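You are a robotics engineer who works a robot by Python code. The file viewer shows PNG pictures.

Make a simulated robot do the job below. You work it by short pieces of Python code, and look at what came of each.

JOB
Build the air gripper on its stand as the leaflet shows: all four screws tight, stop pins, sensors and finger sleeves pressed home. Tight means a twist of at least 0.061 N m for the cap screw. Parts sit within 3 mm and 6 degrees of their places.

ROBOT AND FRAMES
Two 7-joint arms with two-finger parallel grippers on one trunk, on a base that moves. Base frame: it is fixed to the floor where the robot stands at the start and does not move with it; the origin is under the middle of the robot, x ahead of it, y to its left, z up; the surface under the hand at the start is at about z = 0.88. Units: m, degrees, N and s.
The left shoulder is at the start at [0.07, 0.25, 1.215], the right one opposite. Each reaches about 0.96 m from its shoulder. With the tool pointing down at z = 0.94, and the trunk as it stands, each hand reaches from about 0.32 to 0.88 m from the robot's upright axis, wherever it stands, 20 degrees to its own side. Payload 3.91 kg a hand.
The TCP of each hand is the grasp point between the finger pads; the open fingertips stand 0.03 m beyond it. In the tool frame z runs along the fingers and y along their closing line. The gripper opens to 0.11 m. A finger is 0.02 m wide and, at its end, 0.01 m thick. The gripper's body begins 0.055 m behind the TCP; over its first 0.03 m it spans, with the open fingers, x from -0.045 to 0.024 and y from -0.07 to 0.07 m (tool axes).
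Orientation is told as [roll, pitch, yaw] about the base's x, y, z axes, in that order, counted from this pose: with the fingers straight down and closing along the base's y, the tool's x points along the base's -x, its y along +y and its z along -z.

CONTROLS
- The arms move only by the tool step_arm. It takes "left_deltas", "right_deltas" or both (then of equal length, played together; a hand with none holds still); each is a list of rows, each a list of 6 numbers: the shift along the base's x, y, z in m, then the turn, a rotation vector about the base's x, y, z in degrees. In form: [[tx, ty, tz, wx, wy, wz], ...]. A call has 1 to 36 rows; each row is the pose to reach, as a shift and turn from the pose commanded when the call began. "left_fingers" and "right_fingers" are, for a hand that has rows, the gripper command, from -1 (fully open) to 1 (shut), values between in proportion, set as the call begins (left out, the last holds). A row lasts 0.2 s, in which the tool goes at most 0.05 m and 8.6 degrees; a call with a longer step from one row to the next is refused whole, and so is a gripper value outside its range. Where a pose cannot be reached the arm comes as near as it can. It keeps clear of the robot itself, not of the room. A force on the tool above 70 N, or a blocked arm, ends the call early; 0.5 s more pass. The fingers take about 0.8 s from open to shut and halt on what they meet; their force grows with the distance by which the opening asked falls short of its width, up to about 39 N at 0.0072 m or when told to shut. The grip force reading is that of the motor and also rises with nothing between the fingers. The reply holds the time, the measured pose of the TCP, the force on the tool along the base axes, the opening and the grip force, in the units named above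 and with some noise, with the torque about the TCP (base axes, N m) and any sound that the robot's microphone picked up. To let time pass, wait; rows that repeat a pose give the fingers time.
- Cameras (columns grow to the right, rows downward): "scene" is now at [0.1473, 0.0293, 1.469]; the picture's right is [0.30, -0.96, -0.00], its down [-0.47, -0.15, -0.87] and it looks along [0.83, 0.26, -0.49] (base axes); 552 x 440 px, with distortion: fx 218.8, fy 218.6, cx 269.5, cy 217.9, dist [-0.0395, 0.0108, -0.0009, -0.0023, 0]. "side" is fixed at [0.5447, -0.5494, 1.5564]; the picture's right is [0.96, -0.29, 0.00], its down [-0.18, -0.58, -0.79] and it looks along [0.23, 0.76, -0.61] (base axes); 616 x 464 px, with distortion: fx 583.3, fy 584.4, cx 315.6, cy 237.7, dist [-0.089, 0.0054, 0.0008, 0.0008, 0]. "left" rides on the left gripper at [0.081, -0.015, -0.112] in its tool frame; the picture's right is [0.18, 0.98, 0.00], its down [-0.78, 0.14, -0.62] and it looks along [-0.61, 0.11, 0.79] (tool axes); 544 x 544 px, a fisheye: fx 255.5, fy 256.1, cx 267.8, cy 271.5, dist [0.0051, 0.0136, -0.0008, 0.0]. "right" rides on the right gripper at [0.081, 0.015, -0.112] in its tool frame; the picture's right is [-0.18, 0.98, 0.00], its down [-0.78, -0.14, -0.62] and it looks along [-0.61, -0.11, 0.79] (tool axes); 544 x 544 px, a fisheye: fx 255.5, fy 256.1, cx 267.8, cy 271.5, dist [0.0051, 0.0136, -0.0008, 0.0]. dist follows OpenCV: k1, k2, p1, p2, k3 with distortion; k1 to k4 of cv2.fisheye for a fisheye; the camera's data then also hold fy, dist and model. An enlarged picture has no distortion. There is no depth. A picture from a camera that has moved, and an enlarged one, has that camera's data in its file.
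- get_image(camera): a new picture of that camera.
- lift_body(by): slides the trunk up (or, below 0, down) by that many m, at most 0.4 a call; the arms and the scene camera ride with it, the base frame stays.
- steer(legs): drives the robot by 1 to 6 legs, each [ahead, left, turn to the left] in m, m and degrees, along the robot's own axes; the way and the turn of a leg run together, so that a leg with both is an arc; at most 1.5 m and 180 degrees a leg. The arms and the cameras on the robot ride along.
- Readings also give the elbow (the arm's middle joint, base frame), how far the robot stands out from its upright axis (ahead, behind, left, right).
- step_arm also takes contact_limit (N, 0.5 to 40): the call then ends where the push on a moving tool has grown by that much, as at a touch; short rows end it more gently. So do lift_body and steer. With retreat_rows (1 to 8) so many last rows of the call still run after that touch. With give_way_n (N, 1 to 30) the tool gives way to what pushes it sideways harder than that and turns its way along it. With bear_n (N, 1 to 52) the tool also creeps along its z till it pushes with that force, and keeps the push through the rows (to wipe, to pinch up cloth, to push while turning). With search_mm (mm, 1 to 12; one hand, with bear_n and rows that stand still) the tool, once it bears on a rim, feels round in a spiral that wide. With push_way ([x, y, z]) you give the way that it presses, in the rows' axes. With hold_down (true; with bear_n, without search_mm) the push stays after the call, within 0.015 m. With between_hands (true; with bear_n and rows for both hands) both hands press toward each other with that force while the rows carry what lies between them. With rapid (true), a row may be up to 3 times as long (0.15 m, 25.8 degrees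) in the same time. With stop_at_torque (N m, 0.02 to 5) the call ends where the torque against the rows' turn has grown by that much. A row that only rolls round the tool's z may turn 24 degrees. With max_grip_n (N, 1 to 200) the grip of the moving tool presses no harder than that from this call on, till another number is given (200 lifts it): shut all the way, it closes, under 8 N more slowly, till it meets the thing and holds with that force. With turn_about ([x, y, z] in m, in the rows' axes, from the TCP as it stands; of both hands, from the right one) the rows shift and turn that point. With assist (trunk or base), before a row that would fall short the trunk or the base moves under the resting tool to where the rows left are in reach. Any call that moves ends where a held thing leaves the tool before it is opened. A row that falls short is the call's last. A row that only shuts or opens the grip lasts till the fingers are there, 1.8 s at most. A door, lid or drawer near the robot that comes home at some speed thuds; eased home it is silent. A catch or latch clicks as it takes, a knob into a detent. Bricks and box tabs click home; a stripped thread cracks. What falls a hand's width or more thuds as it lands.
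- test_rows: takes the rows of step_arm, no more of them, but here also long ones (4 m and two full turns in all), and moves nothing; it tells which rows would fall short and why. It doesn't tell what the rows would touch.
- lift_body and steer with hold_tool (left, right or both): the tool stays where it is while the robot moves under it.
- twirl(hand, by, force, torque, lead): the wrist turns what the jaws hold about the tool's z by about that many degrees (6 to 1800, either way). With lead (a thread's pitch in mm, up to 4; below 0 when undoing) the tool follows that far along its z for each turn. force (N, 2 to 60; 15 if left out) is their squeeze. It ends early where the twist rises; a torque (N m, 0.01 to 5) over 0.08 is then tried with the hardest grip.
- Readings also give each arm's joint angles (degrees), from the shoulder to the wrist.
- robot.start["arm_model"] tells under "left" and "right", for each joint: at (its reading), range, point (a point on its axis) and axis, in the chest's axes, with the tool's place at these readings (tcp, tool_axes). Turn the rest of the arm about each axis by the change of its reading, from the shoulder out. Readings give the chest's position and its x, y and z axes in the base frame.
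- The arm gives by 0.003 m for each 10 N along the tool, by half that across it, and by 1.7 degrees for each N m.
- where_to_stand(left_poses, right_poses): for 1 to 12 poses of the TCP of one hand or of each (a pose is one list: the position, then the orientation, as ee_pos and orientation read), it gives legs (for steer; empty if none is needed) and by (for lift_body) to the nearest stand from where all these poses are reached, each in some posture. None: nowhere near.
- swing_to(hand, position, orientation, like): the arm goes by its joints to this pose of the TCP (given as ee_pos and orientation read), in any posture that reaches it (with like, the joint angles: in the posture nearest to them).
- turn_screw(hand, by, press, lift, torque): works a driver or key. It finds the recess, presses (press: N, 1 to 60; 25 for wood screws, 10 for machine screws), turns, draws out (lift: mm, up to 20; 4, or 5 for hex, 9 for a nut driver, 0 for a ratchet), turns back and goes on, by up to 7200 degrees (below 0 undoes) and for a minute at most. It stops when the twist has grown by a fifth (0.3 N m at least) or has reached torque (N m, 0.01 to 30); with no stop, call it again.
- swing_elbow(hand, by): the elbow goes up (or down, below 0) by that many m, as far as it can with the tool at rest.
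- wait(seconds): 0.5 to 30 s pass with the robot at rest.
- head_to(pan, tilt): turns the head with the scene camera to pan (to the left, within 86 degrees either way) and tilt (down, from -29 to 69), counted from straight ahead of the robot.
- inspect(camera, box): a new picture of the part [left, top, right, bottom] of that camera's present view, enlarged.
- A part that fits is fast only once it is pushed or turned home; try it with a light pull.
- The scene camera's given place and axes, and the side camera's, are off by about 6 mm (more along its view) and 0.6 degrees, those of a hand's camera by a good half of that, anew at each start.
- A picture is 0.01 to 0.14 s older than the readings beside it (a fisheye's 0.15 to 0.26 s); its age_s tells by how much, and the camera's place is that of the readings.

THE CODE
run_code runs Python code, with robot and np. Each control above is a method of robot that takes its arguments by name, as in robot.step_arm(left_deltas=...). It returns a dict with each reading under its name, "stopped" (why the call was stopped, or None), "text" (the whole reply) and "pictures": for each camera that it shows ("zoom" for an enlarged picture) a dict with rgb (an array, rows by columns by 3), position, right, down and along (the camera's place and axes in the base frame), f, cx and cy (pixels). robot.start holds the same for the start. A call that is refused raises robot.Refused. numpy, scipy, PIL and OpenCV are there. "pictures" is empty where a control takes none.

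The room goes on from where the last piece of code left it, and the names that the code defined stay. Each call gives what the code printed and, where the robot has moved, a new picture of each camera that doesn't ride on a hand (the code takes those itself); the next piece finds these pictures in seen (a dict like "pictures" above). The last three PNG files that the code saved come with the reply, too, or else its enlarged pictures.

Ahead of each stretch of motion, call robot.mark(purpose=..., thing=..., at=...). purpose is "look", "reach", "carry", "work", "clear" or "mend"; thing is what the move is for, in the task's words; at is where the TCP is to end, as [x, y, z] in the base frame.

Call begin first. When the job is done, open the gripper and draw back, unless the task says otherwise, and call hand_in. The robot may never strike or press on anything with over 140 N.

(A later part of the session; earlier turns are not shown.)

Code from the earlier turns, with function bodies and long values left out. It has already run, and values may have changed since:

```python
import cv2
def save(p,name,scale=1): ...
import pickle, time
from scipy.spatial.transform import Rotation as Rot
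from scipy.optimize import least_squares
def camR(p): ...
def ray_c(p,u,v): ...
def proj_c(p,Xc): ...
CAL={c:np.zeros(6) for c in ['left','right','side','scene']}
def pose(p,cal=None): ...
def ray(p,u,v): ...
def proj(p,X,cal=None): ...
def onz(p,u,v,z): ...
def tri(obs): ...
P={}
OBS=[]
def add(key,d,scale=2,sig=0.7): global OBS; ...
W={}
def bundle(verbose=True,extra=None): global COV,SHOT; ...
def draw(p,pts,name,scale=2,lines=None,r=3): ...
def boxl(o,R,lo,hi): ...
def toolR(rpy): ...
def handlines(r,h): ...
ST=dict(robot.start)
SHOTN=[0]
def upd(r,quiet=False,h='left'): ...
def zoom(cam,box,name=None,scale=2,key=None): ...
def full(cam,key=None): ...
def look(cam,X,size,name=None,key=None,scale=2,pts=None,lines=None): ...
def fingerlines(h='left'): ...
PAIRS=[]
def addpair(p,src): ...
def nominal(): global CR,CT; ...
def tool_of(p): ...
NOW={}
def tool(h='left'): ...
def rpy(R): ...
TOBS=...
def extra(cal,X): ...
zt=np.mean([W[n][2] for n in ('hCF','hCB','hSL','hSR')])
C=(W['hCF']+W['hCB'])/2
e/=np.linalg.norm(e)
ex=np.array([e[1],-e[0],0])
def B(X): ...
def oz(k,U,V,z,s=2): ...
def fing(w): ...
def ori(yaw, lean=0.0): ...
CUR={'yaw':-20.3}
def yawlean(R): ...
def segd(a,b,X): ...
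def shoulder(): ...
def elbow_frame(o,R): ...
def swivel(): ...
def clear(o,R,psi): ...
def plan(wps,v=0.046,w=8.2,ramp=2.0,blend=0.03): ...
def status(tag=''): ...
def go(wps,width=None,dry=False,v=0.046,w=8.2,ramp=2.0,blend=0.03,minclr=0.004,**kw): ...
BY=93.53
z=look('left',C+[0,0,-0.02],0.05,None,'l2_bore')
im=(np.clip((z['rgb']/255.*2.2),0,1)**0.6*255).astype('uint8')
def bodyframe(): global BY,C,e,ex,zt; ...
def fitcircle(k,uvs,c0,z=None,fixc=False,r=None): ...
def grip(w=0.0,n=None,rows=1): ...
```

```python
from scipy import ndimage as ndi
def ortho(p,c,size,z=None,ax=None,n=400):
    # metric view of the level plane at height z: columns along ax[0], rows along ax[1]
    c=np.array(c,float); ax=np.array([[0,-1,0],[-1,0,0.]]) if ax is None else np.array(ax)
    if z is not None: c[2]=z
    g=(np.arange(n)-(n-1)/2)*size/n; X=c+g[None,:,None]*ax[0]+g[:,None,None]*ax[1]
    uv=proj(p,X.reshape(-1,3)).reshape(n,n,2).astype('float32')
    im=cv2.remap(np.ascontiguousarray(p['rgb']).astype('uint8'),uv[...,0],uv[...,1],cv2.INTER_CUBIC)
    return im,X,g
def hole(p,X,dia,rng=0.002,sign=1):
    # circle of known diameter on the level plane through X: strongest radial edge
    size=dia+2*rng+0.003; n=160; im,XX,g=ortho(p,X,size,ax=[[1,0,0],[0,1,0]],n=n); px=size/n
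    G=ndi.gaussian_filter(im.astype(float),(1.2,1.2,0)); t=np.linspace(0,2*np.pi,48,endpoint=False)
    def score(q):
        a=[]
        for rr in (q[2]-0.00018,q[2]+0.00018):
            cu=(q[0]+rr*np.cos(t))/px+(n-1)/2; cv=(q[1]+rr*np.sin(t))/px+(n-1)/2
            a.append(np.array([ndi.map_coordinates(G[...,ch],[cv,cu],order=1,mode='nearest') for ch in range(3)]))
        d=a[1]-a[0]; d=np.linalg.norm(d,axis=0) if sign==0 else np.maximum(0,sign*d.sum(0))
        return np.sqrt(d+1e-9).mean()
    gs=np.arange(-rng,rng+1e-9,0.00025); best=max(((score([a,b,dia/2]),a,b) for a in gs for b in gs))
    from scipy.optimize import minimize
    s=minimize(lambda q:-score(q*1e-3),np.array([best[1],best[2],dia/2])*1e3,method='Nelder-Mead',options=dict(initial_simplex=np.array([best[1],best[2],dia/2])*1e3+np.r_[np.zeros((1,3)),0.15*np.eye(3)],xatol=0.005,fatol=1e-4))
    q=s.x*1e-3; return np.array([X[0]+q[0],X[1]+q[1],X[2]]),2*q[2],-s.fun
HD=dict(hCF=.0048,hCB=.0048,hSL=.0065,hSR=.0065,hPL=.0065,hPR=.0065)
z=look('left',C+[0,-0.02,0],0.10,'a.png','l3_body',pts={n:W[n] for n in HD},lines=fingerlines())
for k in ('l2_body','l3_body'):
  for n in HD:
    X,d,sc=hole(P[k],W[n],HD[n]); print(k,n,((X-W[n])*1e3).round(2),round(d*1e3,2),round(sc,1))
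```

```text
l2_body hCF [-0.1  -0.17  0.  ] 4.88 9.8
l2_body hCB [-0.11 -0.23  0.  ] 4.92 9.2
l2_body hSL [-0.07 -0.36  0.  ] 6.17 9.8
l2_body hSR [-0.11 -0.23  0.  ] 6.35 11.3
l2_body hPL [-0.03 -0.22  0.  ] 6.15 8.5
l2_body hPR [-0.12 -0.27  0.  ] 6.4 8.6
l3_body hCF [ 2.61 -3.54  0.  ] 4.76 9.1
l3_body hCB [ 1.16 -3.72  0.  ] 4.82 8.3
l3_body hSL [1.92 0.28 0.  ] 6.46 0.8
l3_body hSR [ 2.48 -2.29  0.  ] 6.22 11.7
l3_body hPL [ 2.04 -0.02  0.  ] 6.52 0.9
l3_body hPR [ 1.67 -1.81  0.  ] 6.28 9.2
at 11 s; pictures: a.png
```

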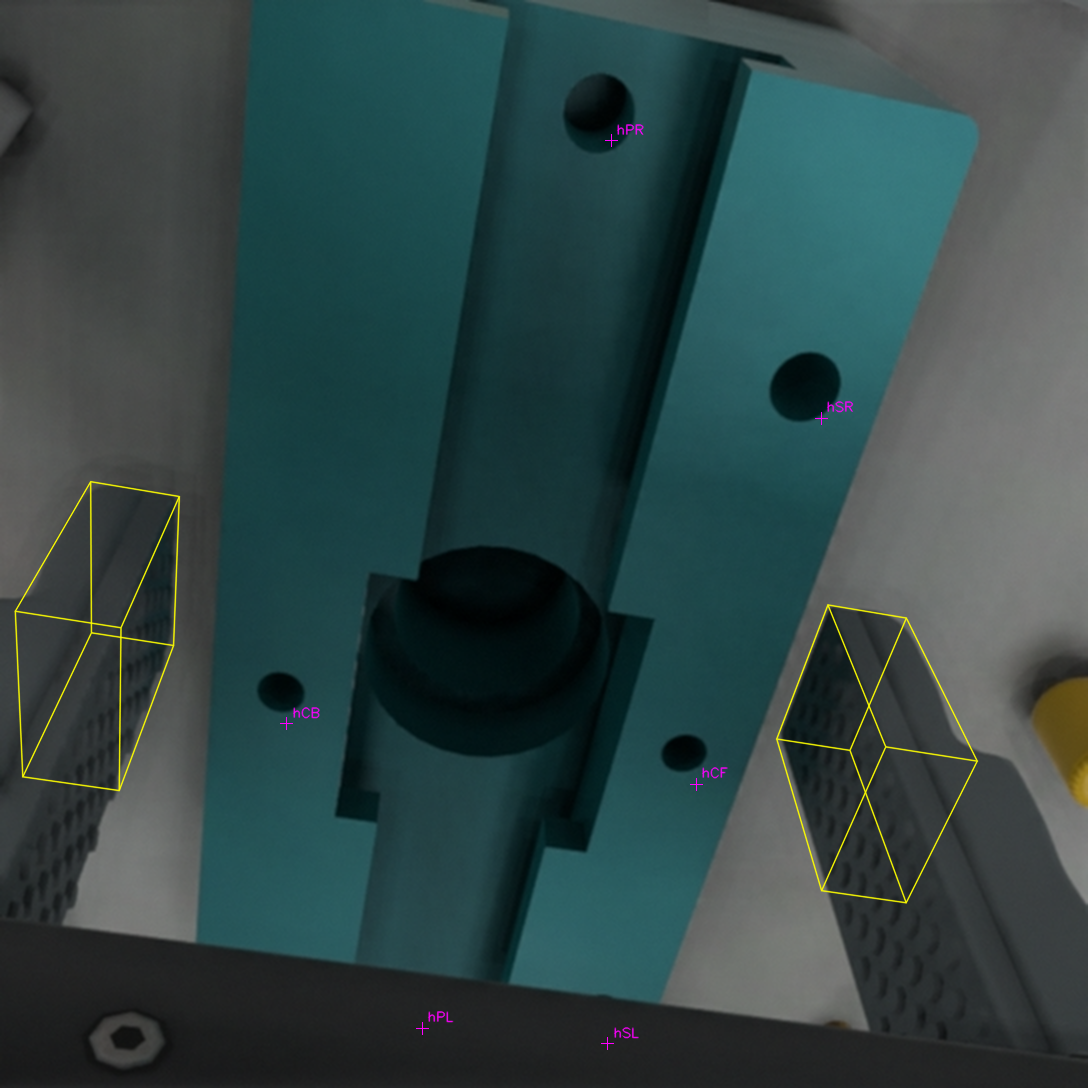

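```python
def chk():
    z=look('left',C+[0,-0.02,0],0.10,None,'l3_body'); print(z['position'],z['along'],z['age_s'],tool_of(z)[0])
    for n in ('hCF','hCB','hPR'):
        X,d,sc=hole(z,W[n],HD[n],rng=0.004); print(n,((X-W[n])*1e3).round(2),round(d*1e3,2),round(sc,1))
print(NOW['p']['position'],NOW['p']['along'],P['l3_body']['position'],P['l3_body']['along'])
chk(); time.sleep(0.6); chk()
```

```text
[0.8289 0.0114 1.0618] [-0.1433  0.593  -0.7923] [0.8289 0.0114 1.0618] [-0.1433  0.593  -0.7923]
[0.8289 0.0114 1.0618] [-0.1433  0.593  -0.7923] 0.195 [0.8093 0.0904 0.9494]
hCF [ 2.62 -3.61  0.  ] 4.82 9.7
hCB [ 1.16 -3.76  0.  ] 4.83 9.4
hPR [ 1.67 -1.81  0.  ] 6.26 8.9
[0.8289 0.0114 1.0618] [-0.1433  0.593  -0.7923] 0.195 [0.8093 0.0904 0.9494]
hCF [ 2.62 -3.61  0.  ] 4.82 10.3
hCB [ 1.16 -3.76  0.  ] 4.83 9.9
hPR [ 1.67 -1.81  0.  ] 6.26 9.4
at 11 s; pictures: 085_zoom.png, 087_zoom.png
```

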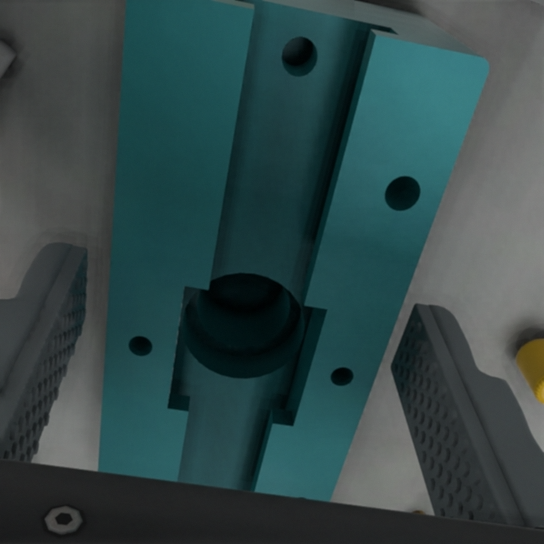

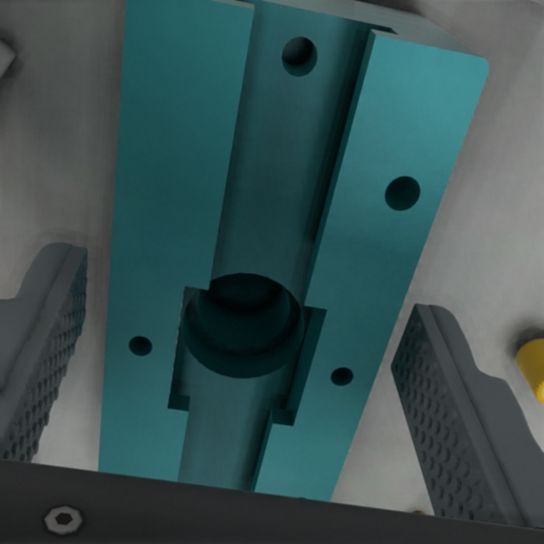

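```python
r=upd(robot.wait(seconds=0.5)); status(); chk()
draw(P['l3_body'],{n:W[n] for n in HD},'a.png',1,fingerlines())
```

```text
t 11.1 stop: None | pos [0.8089 0.0928 0.9504] ori [-0.1, 0.3, 93.4] F [0.6, -0.5, -0.1] T [-0.01, 0.0, -0.02] w 0.0778 g 0.0
 tool [0.8096 0.0915 0.9511] tip z 0.9211 yaw 93.39 lean -0.43 side tilt -0.18 psi 93 clr [0.032 0.167 0.084 0.629] J [60.8, 46.2, -80.0, 77.9, -107.5, 74.3, -34.1] chest z 1.3838
[0.8291 0.0126 1.0635] [-0.1424  0.5925 -0.7928] 0.206 [0.8096 0.0915 0.9511]
hCF [1.48 0.1  0.  ] 4.98 9.8
hCB [1.52 0.09 0.  ] 4.99 9.5
hPR [ 1.5  -0.05  0.  ] 6.47 9.1
at 11 s; pictures: scene, side, a.png
```

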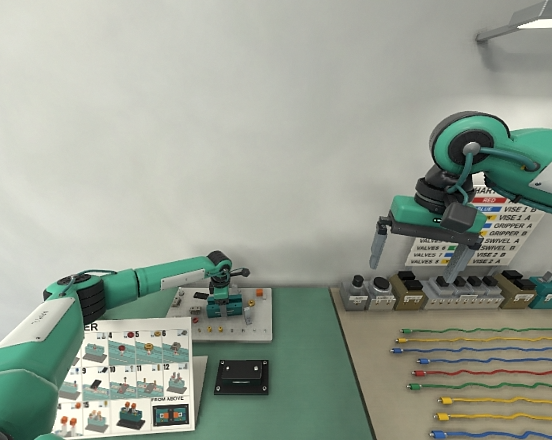

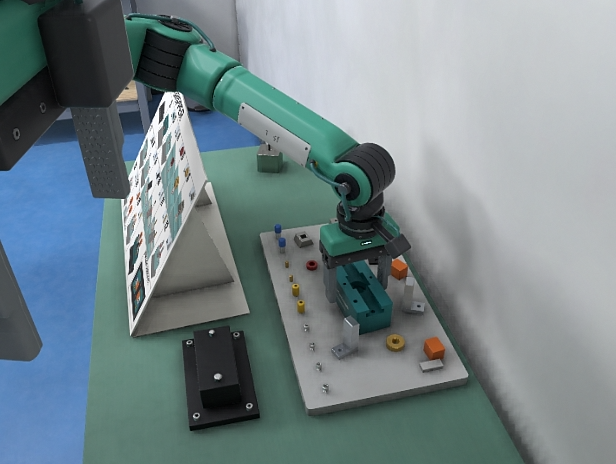

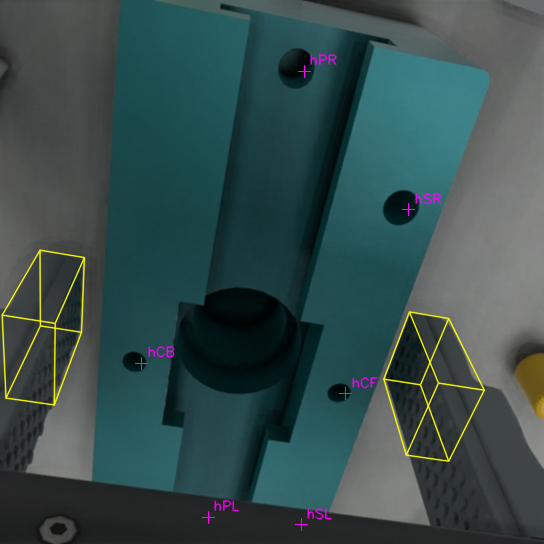

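```python
p=full('right'); print(p['position'],p['along'],p['right']); print(P['right1']['position'],P['right1']['along'],P['right1']['right'])
print(ST['right_ee_pos'],ST['right_orientation'],ST['right_joint angles'])
p=full('scene'); print(p['position'],p['along']); print(P['sc1_stand']['position'],P['sc1_stand']['along'])
print(ST['text'])
for o,R,c,Rc in PAIRS: print(o,((c-(Rc@CR.T)@CT-o)*1e3).round(2),Rot.from_matrix(Rc@CR.T@R.T).as_rotvec(degrees=True).round(2))
```

```text
[ 0.4224 -0.2628  1.5179] [ 0.5284 -0.313  -0.7892] [ 0.507   0.862  -0.0025]
[ 0.4223 -0.2628  1.5178] [ 0.5282 -0.3131 -0.7893] [ 0.5071  0.8619 -0.0026]
[0.4941, -0.3039, 1.4061] [-0.1, 0.1, -20.2] [112.4, 37.1, -83.5, 109.8, -66.0, 102.2, -103.7]
[ 0.2337 -0.0389  1.6381] [ 0.8688 -0.0459 -0.493 ]
[ 0.2338 -0.039   1.6393] [ 0.8688 -0.0462 -0.4931]
time: 11.1
left_ee_pos: [0.8089, 0.0928, 0.9504]
left_orientation: [-0.1, 0.3, 93.4]
left_ft_force: [0.6, -0.5, -0.1]
left_mean force: [0.24, 0.38, -0.07]
left_torque: [-0.01, 0.0, -0.02]
left_width: 0.0778
left_grip_force: 0.0
left_joint angles: [60.8, 46.2, -80.0, 77.9, -107.5, 74.3, -34.1]
left_elbow: [0.5691, 0.3638, 1.2465]
right_ee_pos: [0.4941, -0.3039, 1.4061]
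right_orientation: [-0.1, 0.1, -20.2]
right_ft_force: [0.2, 0.9, 0.8]
right_mean force: [0.28, -0.07, 0.11]
right_torque: [-0.01, 0.0, 0.0]
right_width: 0.11
right_grip_force: 0.0
right_joint angles: [112.4, 37.1, -83.5, 109.8, -66.0, 102.2, -103.7]
right_elbow: [0.2706, -0.5903, 1.5126]
trunk travel left (down, up): [-0.82, 0.12]
robot x, y, heading: [0.0832, -0.0153, -20.4]
stands out: [0.711, 0.29, 0.603, 0.546]
chest position: [0.0905, -0.0162, 1.3838]
chest axes: [[0.938, -0.3465, -0.004], [0.3465, 0.9381, -0.0005], [0.0039, -0.0009, 1.0]]
head pan, tilt: [17.2, 29.3]
[0.6189 0.3501 1.1691] [ 0.21 -1.08  0.6 ] [-0.14 -0.11 -0.  ]
[0.786  0.0983 1.339 ] [ 1.12 -0.23 -0.84] [0.1  0.06 0.01]
[0.8078 0.0925 1.0017] [-0.02 -1.32 -0.18] [-0.02  0.03 -0.02]
[0.8087 0.0927 0.95  ] [ 0.61 -2.3  -0.58] [-0.09 -0.08 -0.06]
[0.8089 0.0928 0.9504] [ 0.74 -1.26  0.66] [-0.12 -0.08 -0.01]
at 11 s; pictures: none, as the robot has not moved
```

```python
r=upd(robot.wait(seconds=1.0)); status(); chk(); print(ST['right_ee_pos'],full('right')['position'],full('scene')['position'],ST['chest position'])
draw(P['l3_body'],{n:W[n] for n in HD},'a.png',1,fingerlines())
```

```text
t 12.1 stop: None | pos [0.8089 0.0929 0.9501] ori [0.0, 0.3, 93.4] F [-0.4, 0.5, 0.4] T [-0.01, 0.01, -0.01] w 0.0778 g 0.0
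 tool [0.8095 0.0916 0.9508] tip z 0.9208 yaw 93.40 lean -0.42 side tilt -0.16 psi 93 clr [0.032 0.167 0.084 0.629] J [60.8, 46.2, -80.0, 77.9, -107.5, 74.3, -34.1] chest z 1.3838
[0.829  0.0127 1.0632] [-0.1427  0.5925 -0.7927] 0.209 [0.8095 0.0916 0.9508]
hCF [ 1.15 -0.    0.  ] 4.98 9.7
hCB [ 1.18 -0.02  0.  ] 5.0 9.4
hPR [ 1.15 -0.15  0.  ] 6.47 8.9
[0.4941, -0.3039, 1.4061] [ 0.4224 -0.2628  1.5179] [ 0.2337 -0.0389  1.6381] [0.0905, -0.0162, 1.3838]
at 12 s; pictures: scene, side, a.png
```

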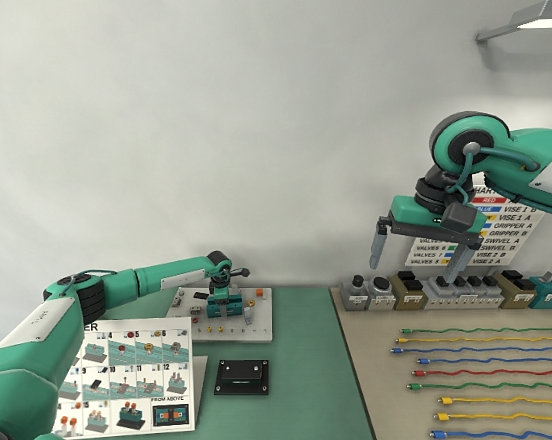

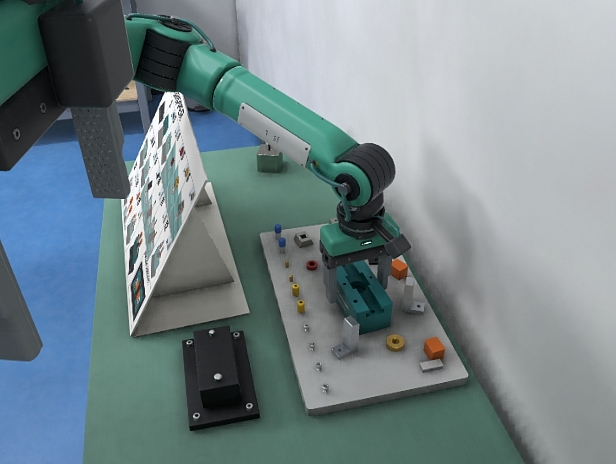

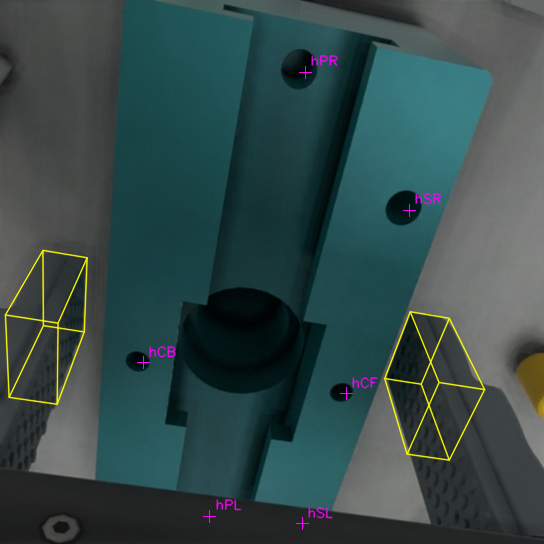

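```python
def addX(key,n,X,sig=0.5):
    u,v=proj(P[key],X)[0]; add(key,{n:(u,v)},scale=1,sig=sig)
for k,ns in (('l3_body',('hCF','hCB','hPR','hSR')),('l2_body',HD)):
    for n in ns: addX(k,n,hole(P[k],W[n],HD[n])[0],0.3)
look('left',W['s3']+[0,0.005,0],0.10,'a.png','l3_scr')
look('left',W['brass'],0.05,'b.png','l3_br')
look('left',W['f2h'],0.07,'c.png','l3_f2')
```

```text
at 12 s; pictures: a.png, b.png, c.png
```

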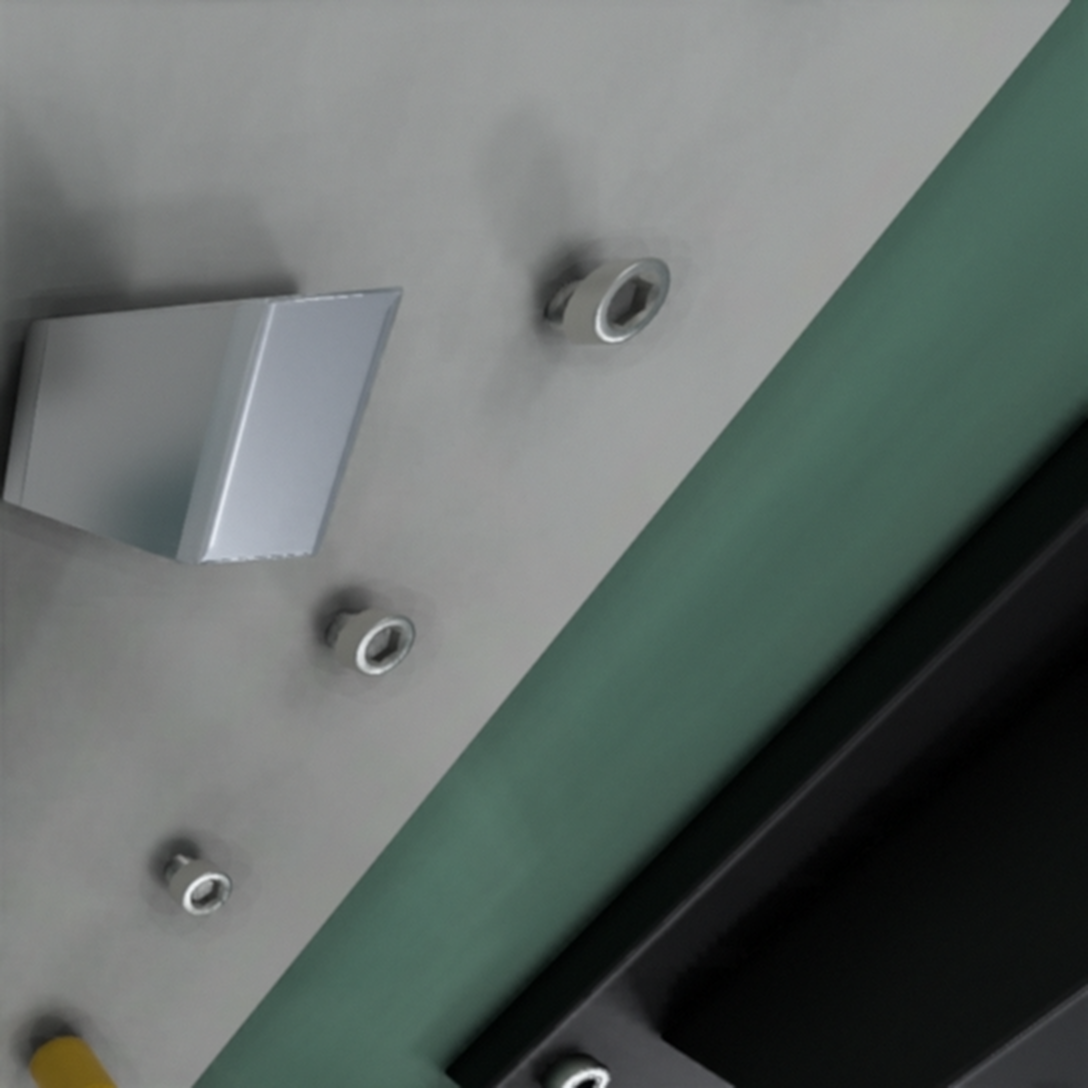

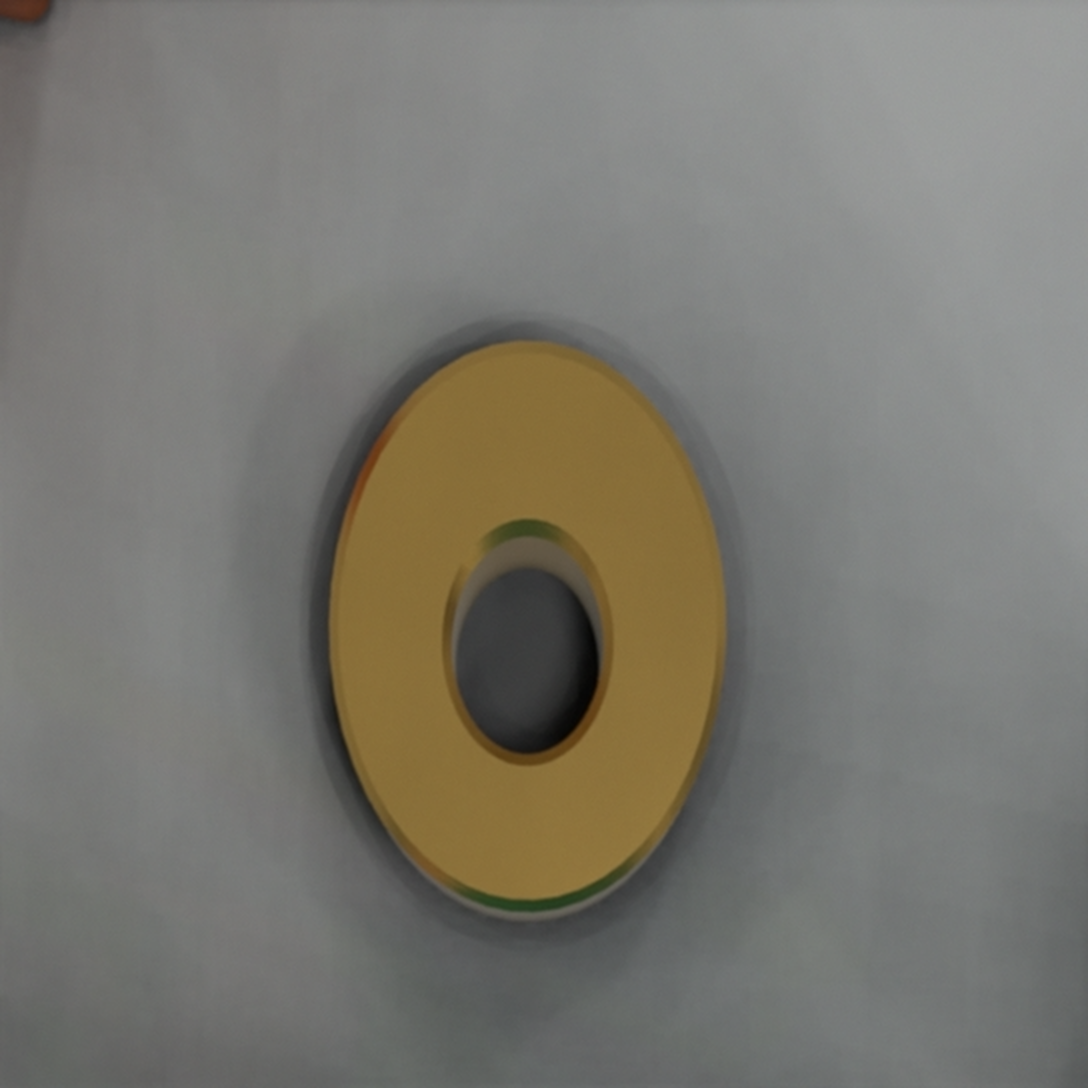

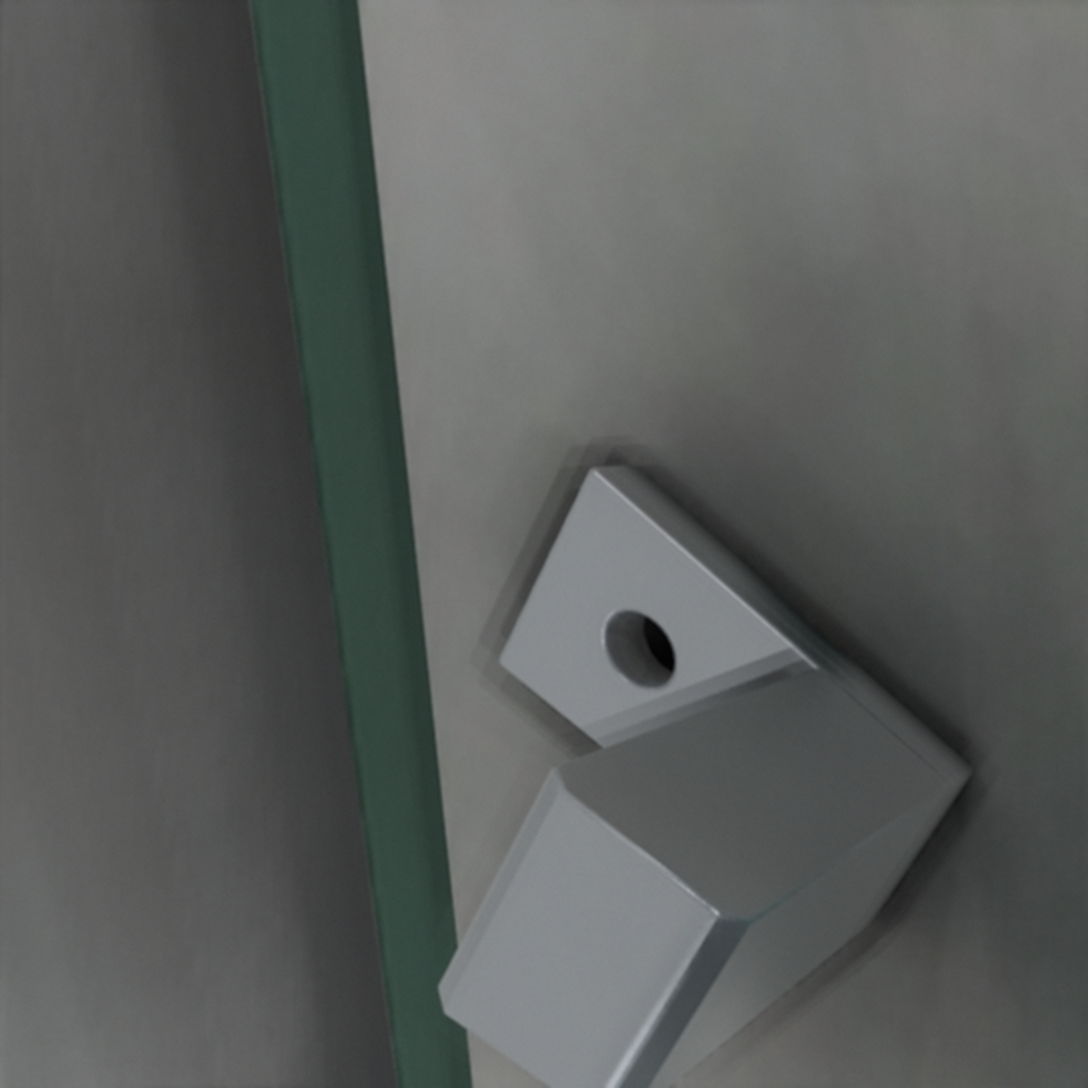

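```python
add('l3_scr',dict(s2=(634,301),s3=(385,645),s4=(206,893)),sig=1.0)
add('l3_br',dict(brass=(528,638)),sig=1.5); add('l3_f2',dict(f2h=(638,649)),sig=1.2)
SS={'left3':(0.002,0.01),'left2':(0.0008,0.002),'scene2':(0.001,0.001)}
CT=np.array([.0808,-.0147,-.112]); CT0=CT.copy()
def bundle(verbose=False):
    global CT,SHOT,COV
    cams=['left','right','side','scene']
    names=sorted({o[1] for o in OBS}); ok=[]
    for n in names:
        ob=[(P[o[0]],o[2],o[3]) for o in OBS if o[1]==n]
        pos=np.array([q[0]['position'] for q in ob])
        if len(ob)>1 and np.ptp(pos,axis=0).max()>0.02:
            ok.append(n); W[n]=tri(ob)[0]
    idx={n:i for i,n in enumerate(ok)}
    keys=sorted({o[0] for o in OBS if o[1] in idx})
    grp={k:[o for o in OBS if o[0]==k and o[1] in idx] for k in keys}
    sh=lambda p:p.get('shot',p['cam']+'0')
    shots=sorted({sh(P[k]) for k in keys if P[k]['cam']!='side'}); si={s:i for i,s in enumerate(shots)}
    ssig=np.array([[SS.get(s,(0.0002,0.0005))[0]]*3+[SS.get(s,(0.0002,0.0005))[1]]*3 for s in shots])
    x0=np.r_[np.concatenate([CAL[c] for c in cams]),CT-CT0,np.zeros(6*len(shots)),np.concatenate([W[n] for n in ok])]
    ns=27+6*len(shots)
    G={k:(np.array([idx[o[1]] for o in g]),np.array([[o[2],o[3]] for o in g]),np.array([[o[4]] for o in g]),camR(P[k])) for k,g in grp.items()}
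    def res(x,detail=False):
        X=x[ns:].reshape(-1,3); out=[]; det=[]
        for k in keys:
            p=P[k]; c=x[6*cams.index(p['cam']):][:6].copy(); ii,uv0,sg,R=G[k]
            if p['cam']!='side': c+=x[27+6*si[sh(p)]:][:6]
            uv=proj_c(p,(X[ii]-(p['position']+R@c[:3]))@(R@cv2.Rodrigues(c[3:])[0]))
            e=uv-uv0; out.append((e/sg).ravel())
            if detail: det+= [(k,o[1],ee/o[4]) for o,ee in zip(grp[k],e)]
        for i,c in enumerate(cams):
            s=0.6 if c in('left','right') else 1
            out.append(x[6*i:6*i+6]/(s*np.array([.004,.004,.006,.007,.007,.007])))
        out.append((x[27:ns].reshape(-1,6)/ssig).ravel()); out.append(x[24:27]/0.0003)
        for k,t,uv in TOBS:
            p=P[k]; Xc=(np.array(t)-(CT0+x[24:27]))@CR
            out.append((proj_c(p,(Xc-x[:3])@cv2.Rodrigues(x[3:6])[0])[0]-((np.array(uv)+.5)/2-.5))/2.0)
        return det if detail else np.concatenate(out)
    s=least_squares(res,x0,x_scale=1e-3,loss='soft_l1',f_scale=2,max_nfev=25)
    for i,c in enumerate(cams): CAL[c]=s.x[6*i:6*i+6]
    CT=CT0+s.x[24:27]
    for n in ok: W[n]=s.x[ns:].reshape(-1,3)[idx[n]]
    det=res(s.x,True); e=np.array([np.linalg.norm(d[2]) for d in det])
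    SHOT={k:s.x[27+6*i:][:6] for k,i in si.items()}; COV=np.linalg.inv(s.jac.T@s.jac)
    print('rms',np.sqrt((e**2).mean()).round(2),'worst',[(det[i][0],det[i][1],float(e[i].round(1))) for i in np.argsort(-e)[:4]],'CT',CT)
    sd=np.sqrt(np.diag(COV))
    for i,c in enumerate(cams): print(c,(CAL[c][:3]*1e3).round(2),np.degrees(CAL[c][3:]).round(2),' sd',(sd[6*i:6*i+3]*1e3).round(2),np.degrees(sd[6*i+3:6*i+6]).round(2))
    if verbose:
        for k,v in SHOT.items(): print(k,(v[:3]*1e3).round(2),np.degrees(v[3:]).round(3))
bundle(True); bodyframe()
for n in ('pinS','pinL','tFL','tFR','tBL','tBR','s1','s4','brass','f2h'): print(n,W[n])
status()
```

```text
rms 0.8 worst [('sd_far', 'red', 3.1), ('sc1_stand', 'tFR', 2.5), ('r0_stand', 'tBL', 2.3), ('r0_trayB', 'st2', 2.2)] CT [ 0.0808 -0.0148 -0.112 ]
left [-0.58  0.88  0.83] [-0.14  0.01 -0.15]  sd [0.37 0.41 0.39] [0.09 0.06 0.06]
right [ 3.04 -2.94  1.67] [-0.07  0.14  0.17]  sd [0.91 1.09 0.95] [0.11 0.09 0.09]
side [ 3.39 -1.75 -0.11] [ 0.06 -0.05 -0.07]  sd [1.58 1.42 1.25] [0.09 0.09 0.09]
scene [ 0.66 -0.06 -5.28] [ 0.13  0.77 -0.33]  sd [1.44 1.54 1.21] [0.11 0.09 0.1 ]
left0 [ 0.01 -0.02  0.07] [ 0.005  0.006 -0.006]
left2 [-0.1   0.58 -0.81] [-0.022 -0.019  0.034]
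left3 [-1.03 -0.33 -0.53] [-0.071 -0.083 -0.008]
left6 [ 0.04  0.   -0.01] [-0.004 -0.001  0.002]
right0 [ 0.02 -0.02  0.01] [-0.001  0.002  0.002]
scene0 [ 0.02 -0.01 -0.04] [ 0.005  0.006 -0.005]
scene2 [-0.45  0.12  0.92] [-0.016 -0.013  0.016]
[0.8107 0.0919 0.945 ] 93.4856243620837
pinS [0.5728 0.0562 0.937 ]
pinL [ 0.5677 -0.0277  0.9373]
tFL [0.5474 0.0709 0.9299]
tFR [ 0.541  -0.0396  0.9309]
tBL [0.5998 0.068  0.93  ]
tBR [ 0.5934 -0.0427  0.9304]
s1 [ 0.7096 -0.061   0.9057]
s4 [0.7164 0.0586 0.9056]
brass [ 0.8354 -0.0104  0.9055]
f2h [0.9011 0.0494 0.9031]
 tool [0.8098 0.0917 0.9506] tip z 0.9206 yaw 93.40 lean -0.42 side tilt -0.16 psi 93 clr [0.032 0.167 0.084 0.629] J [60.8, 46.2, -80.0, 77.9, -107.5, 74.3, -34.1] chest z 1.3838
at 12 s; pictures: none, as the robot has not moved
```

```python
EST={}
def est():
    return (EST['o'],EST['R']) if EST.get('n')==SHOTN[0] else tool()
def plan(wps,v=0.046,w=8.2,ramp=2.0,blend=0.03):
    o,R=est(); y0,l0=yawlean(R)
    Q=[np.r_[o,y0,l0]]+[np.r_[q[0],q[1],q[2] if len(q)>2 else 0.] for q in wps]
    def n(d): return max(np.linalg.norm(d[:3])/v,np.linalg.norm(d[3:])/w)
    pts=[Q[0]]
    for i in range(1,len(Q)-1):
        a,b,c=Q[i-1],Q[i],Q[i+1]; la=max(np.linalg.norm((b-a)[:3]),1e-6); lc=max(np.linalg.norm((c-b)[:3]),1e-6)
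        bl=blend[i-1] if np.ndim(blend) else blend
        p0=b+(a-b)*min(0.5,bl/la); p1=b+(c-b)*min(0.5,bl/lc)
        pts+=[(1-t)**2*p0+2*t*(1-t)*b+t*t*p1 for t in np.linspace(0,1,15)]
    pts.append(Q[-1]); pts=np.array(pts)
    s=np.r_[0,np.cumsum([n(d)+1e-9 for d in np.diff(pts,axis=0)])]; S=s[-1]
    N=int(np.ceil(S+ramp)) if S>ramp else max(1,int(np.ceil(2*np.sqrt(S*ramp))))
    t=(np.arange(N)+.5); vel=np.minimum(1,np.minimum(t,N-t)/max(ramp,1e-6)); u=np.cumsum(vel)/vel.sum()*S
    q=np.array([np.interp(u,s,pts[:,j]) for j in range(5)]).T
    err=Rot.from_matrix(R@ori(y0,l0).T).as_rotvec()
    poses=[(qq[:3],Rot.from_rotvec(err*(1-uu/S)).as_matrix()@ori(qq[3],qq[4])) for qq,uu in zip(q,u)]
    rows=[list(map(float,np.r_[p-o,Rot.from_matrix(Rr@R.T).as_rotvec(degrees=True)])) for p,Rr in poses]
    return rows,poses,q
def go(wps,width=None,dry=False,v=0.046,w=8.2,ramp=2.0,blend=0.03,minclr=0.004,hold=0,**kw):
    rows,poses,q=plan(wps,v,w,ramp,blend); ps=swivel()
    cl=np.array([clear(p,R,ps) for p,R in poses]); 
    if dry or cl[:,:3].min()<0.02: print('rows',len(rows),'min clr fore/hand/wall',cl[:,:3].min(0).round(3),'max reach',cl[:,3].max().round(3))
    if dry: print(robot.test_rows(left_deltas=rows[-36:])['text']); return
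    if cl[:,:3].min()<minclr: raise RuntimeError('too close')
    if len(rows)>36: raise RuntimeError('too many rows %d'%len(rows))
    nh=min(hold,36-len(rows)); rows=rows+[rows[-1]]*nh
    if width is not None: kw['left_fingers']=fing(width)
    r=upd(robot.step_arm(left_deltas=rows,**kw))
    if not r.get('stopped'):
        CUR['yaw']=q[-1,3]
        if nh<hold: upd(robot.wait(seconds=0.6),True)
        if not hold and 'bear_n' not in kw and 'give_way_n' not in kw: EST.update(n=SHOTN[0],o=poses[-1][0],R=poses[-1][1])
    status()
    if hold and not r.get('stopped'): print('   miss mm',((tool()[0]-poses[-1][0])*1e3).round(2))
    return r
def M(purpose,thing,at): robot.mark(purpose=purpose,thing=thing,at=[round(float(a),4) for a in at])
grip(0.0)
z=look('left',C+[0,-0.02,0],0.10,'a.png','l4_body',pts={n:W[n] for n in HD},lines=fingerlines())
for n in ('hCF','hCB','hPR','hSR'):
    X,d,sc=hole(z,W[n],HD[n]); print(n,((X-W[n])*1e3).round(2),round(d*1e3,2),round(sc,1))
```

```text
t 13.1 stop: None | pos [0.8094 0.0923 0.9501] ori [0.0, 0.3, 93.4] F [-0.3, -2.8, 0.1] T [0.07, 0.24, 0.02] w 0.0603 g 38.9
   > left joints allow a turn about the tool's z of: [140.0, -210.0]
 tool [0.8103 0.092  0.9504] tip z 0.9204 yaw 93.39 lean -0.42 side tilt -0.09 psi 93 clr [0.032 0.168 0.083 0.63 ] J [60.8, 46.2, -80.0, 77.8, -107.4, 74.4, -34.2] chest z 1.3837
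hCF [-0.47  0.04  0.  ] 4.98 9.5
hCB [-0.48  0.03  0.  ] 4.99 9.3
hPR [-0.46  0.05  0.  ] 6.46 9.6
hSR [-0.45  0.06  0.  ] 6.42 12.0
at 13 s; pictures: scene, side, a.png
```

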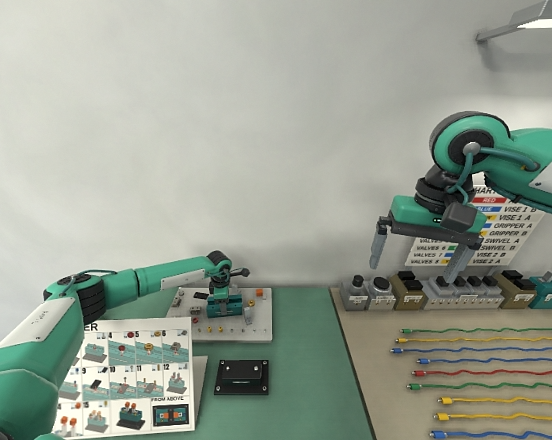

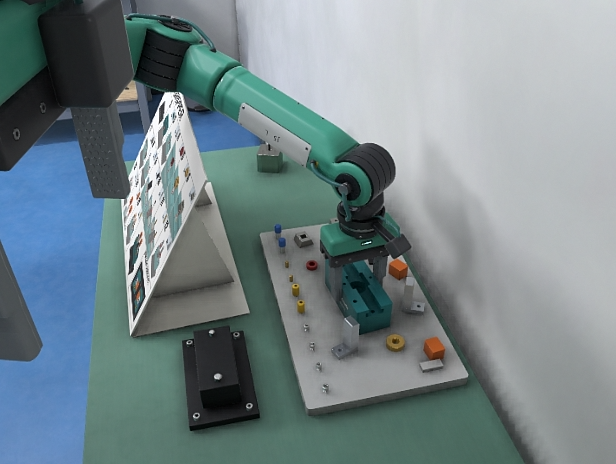

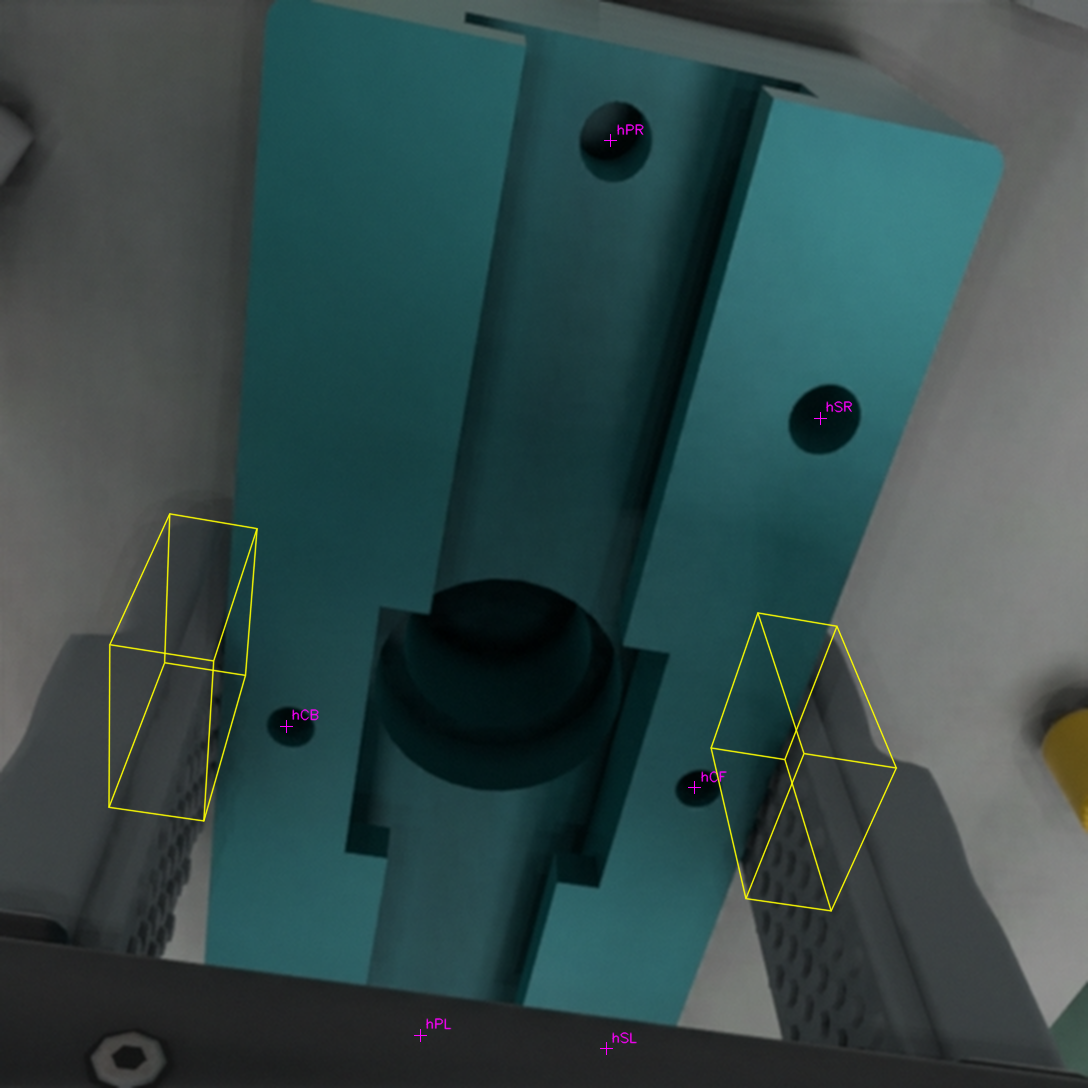

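```python
o,R=tool(); Cg=C+np.array([-0.00047,0.00004,0])
BT={n:R.T@(W[n]+np.array([-0.00047,0.00004,0])-o) for n in HD}; BC=R.T@(Cg-o); print(BC)
BL={n:B(W[n])*1e-3 for n in HD}
SC=(W['pinS']+W['pinL'])/2; d=W['pinS']-W['pinL']; SY=90+np.degrees(np.arctan2(-d[0],d[1])); print(SC,SY)
tg=np.array([SC[0],SC[1],0.9945+0.003])-ori(SY-0.09,-0.42)@BC
M('carry','gripper body',[tg[0],tg[1],0.985])
go([([o[0],o[1],1.035],93.4,-0.42),([0.62,0.022,1.04],SY-0.09,-0.42),([tg[0],tg[1],1.03],SY-0.09,-0.42),(tg,SY-0.09,-0.42)],hold=4,blend=[0.02,0.03,0.02],v=0.04)
look('left',[SC[0],SC[1]-0.05,0.95],0.10,'a.png','l5_body',pts={n:W[n] for n in ('bFR','bBR','bFL','bBL')})
look('side',[SC[0],SC[1],0.95],0.16,'b.png','s5_body',pts={n:W[n] for n in ('bFR','bBR','pinL')})
```

```text
[-0.      0.0001  0.0054]
[0.5703 0.0142 0.9372] 86.57240895992258
t 16.2 stop: None | pos [0.5677 0.0148 1.0033] ori [-0.1, 0.2, 86.8] F [0.7, 0.3, -8.5] T [-0.02, 0.0, -0.03] w 0.0603 g 38.3
   > left joints allow a turn about the tool's z of: [180.0, -200.0]
 tool [0.5686 0.0135 1.0017] tip z 0.9717 yaw 86.77 lean -0.22 side tilt -0.12 psi 98 clr [0.021 0.073 0.323 0.422] J [57.7, 49.1, -84.1, 120.7, -118.0, 84.5, -1.1] chest z 1.3841
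   miss mm [-1.72 -0.71 -1.25]
at 16 s; pictures: scene, side, a.png, b.png
```

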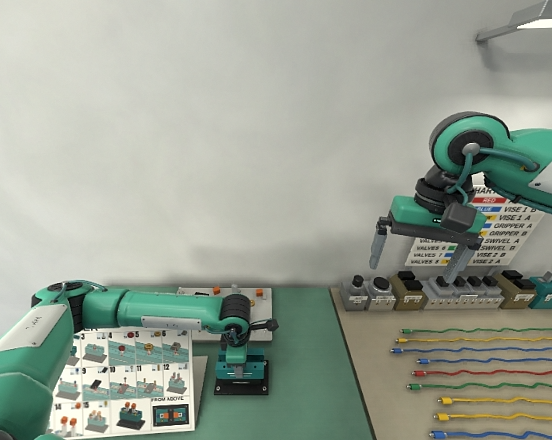

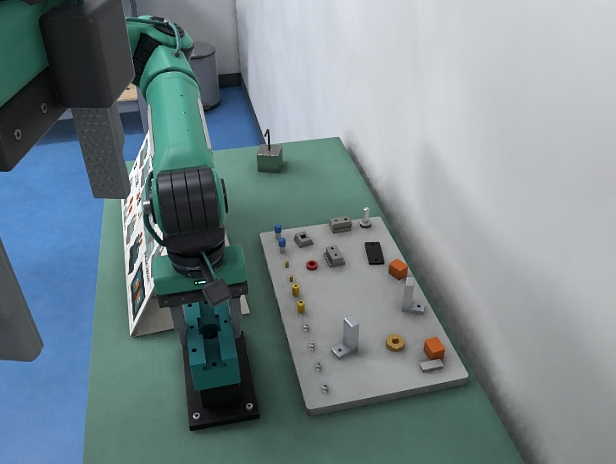

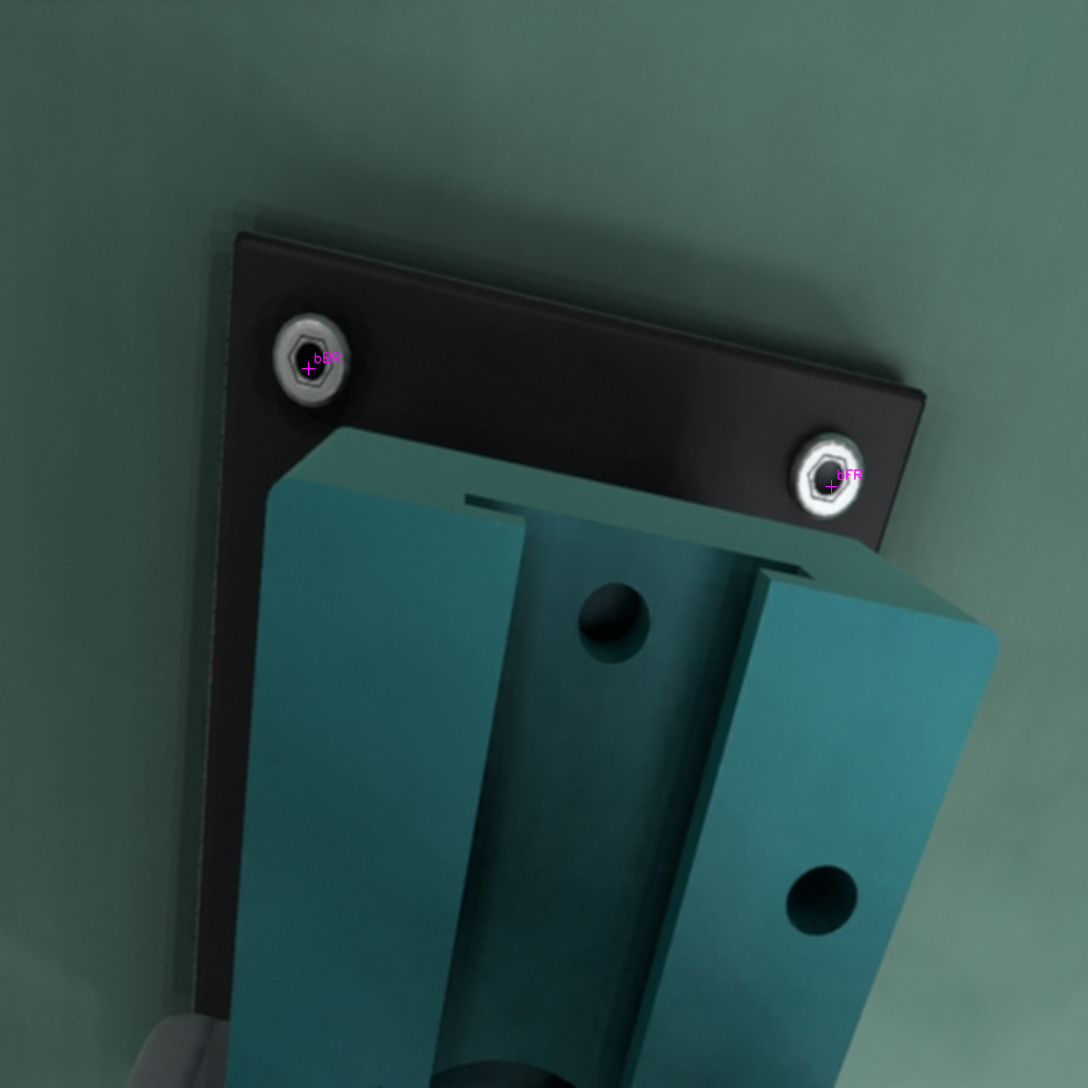

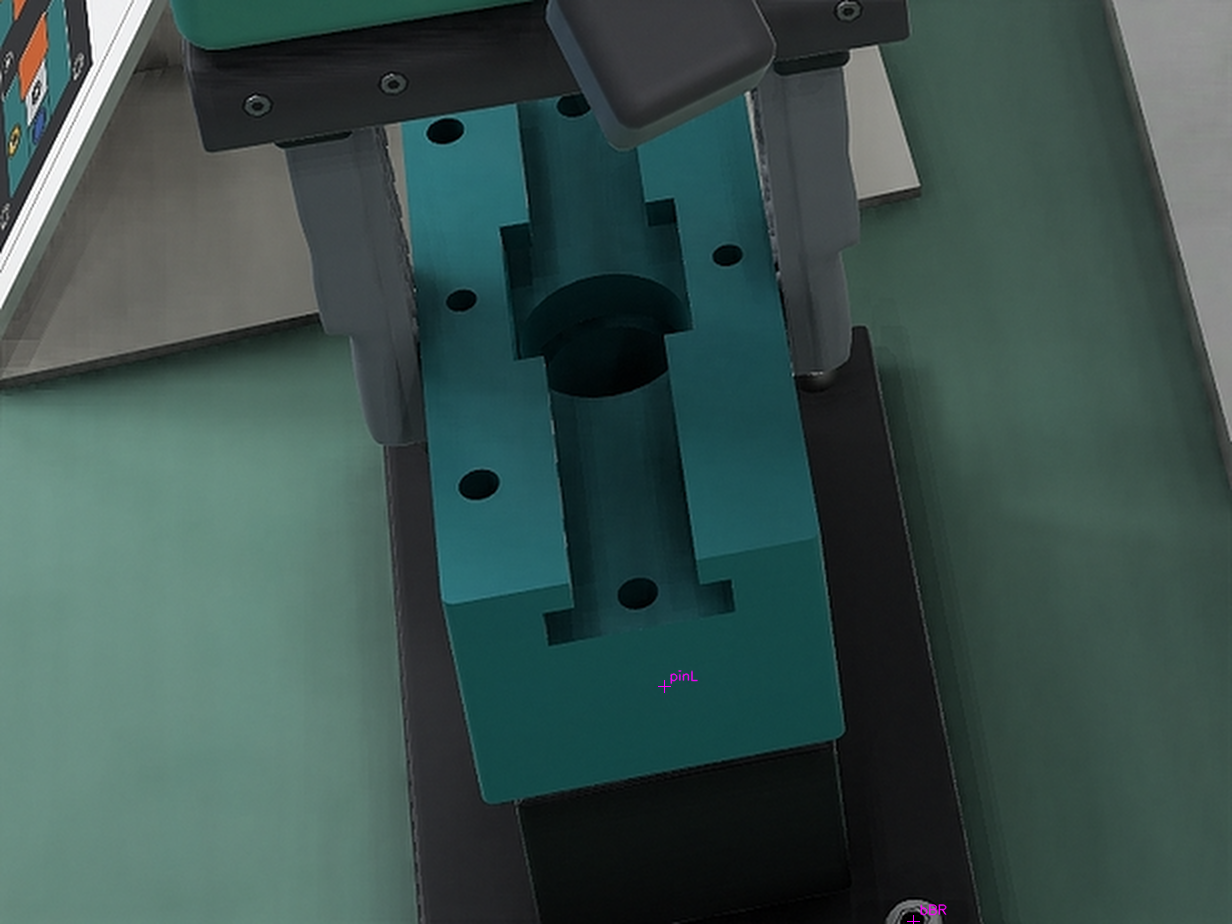

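```python
add('l5_body',dict(bBR=(310,360),bFR=(828,478)),sig=0.7)
print(ST['left_elbow'])
M('carry','gripper body',tool()[0])
r=upd(robot.swing_elbow(hand='left',by=0.22)); status(); print(ST['left_elbow'])
```

```text
[0.5581, 0.3835, 1.2376]
t 18.3 stop: None | pos [0.5681 0.014  1.0022] ori [0.0, 0.3, 86.8] F [-0.3, 0.1, -13.1] T [-0.11, 0.03, 0.05] w 0.0603 g 39.6
 tool [0.5673 0.0135 1.0015] tip z 0.9715 yaw 86.82 lean -0.28 side tilt -0.05 psi 55 clr [0.069 0.073 0.324 0.423] J [102.3, 34.9, -139.4, 120.6, -104.8, 48.6, 14.0] chest z 1.3866
[0.6232, 0.2836, 1.4442]
at 18 s; pictures: scene, side
```

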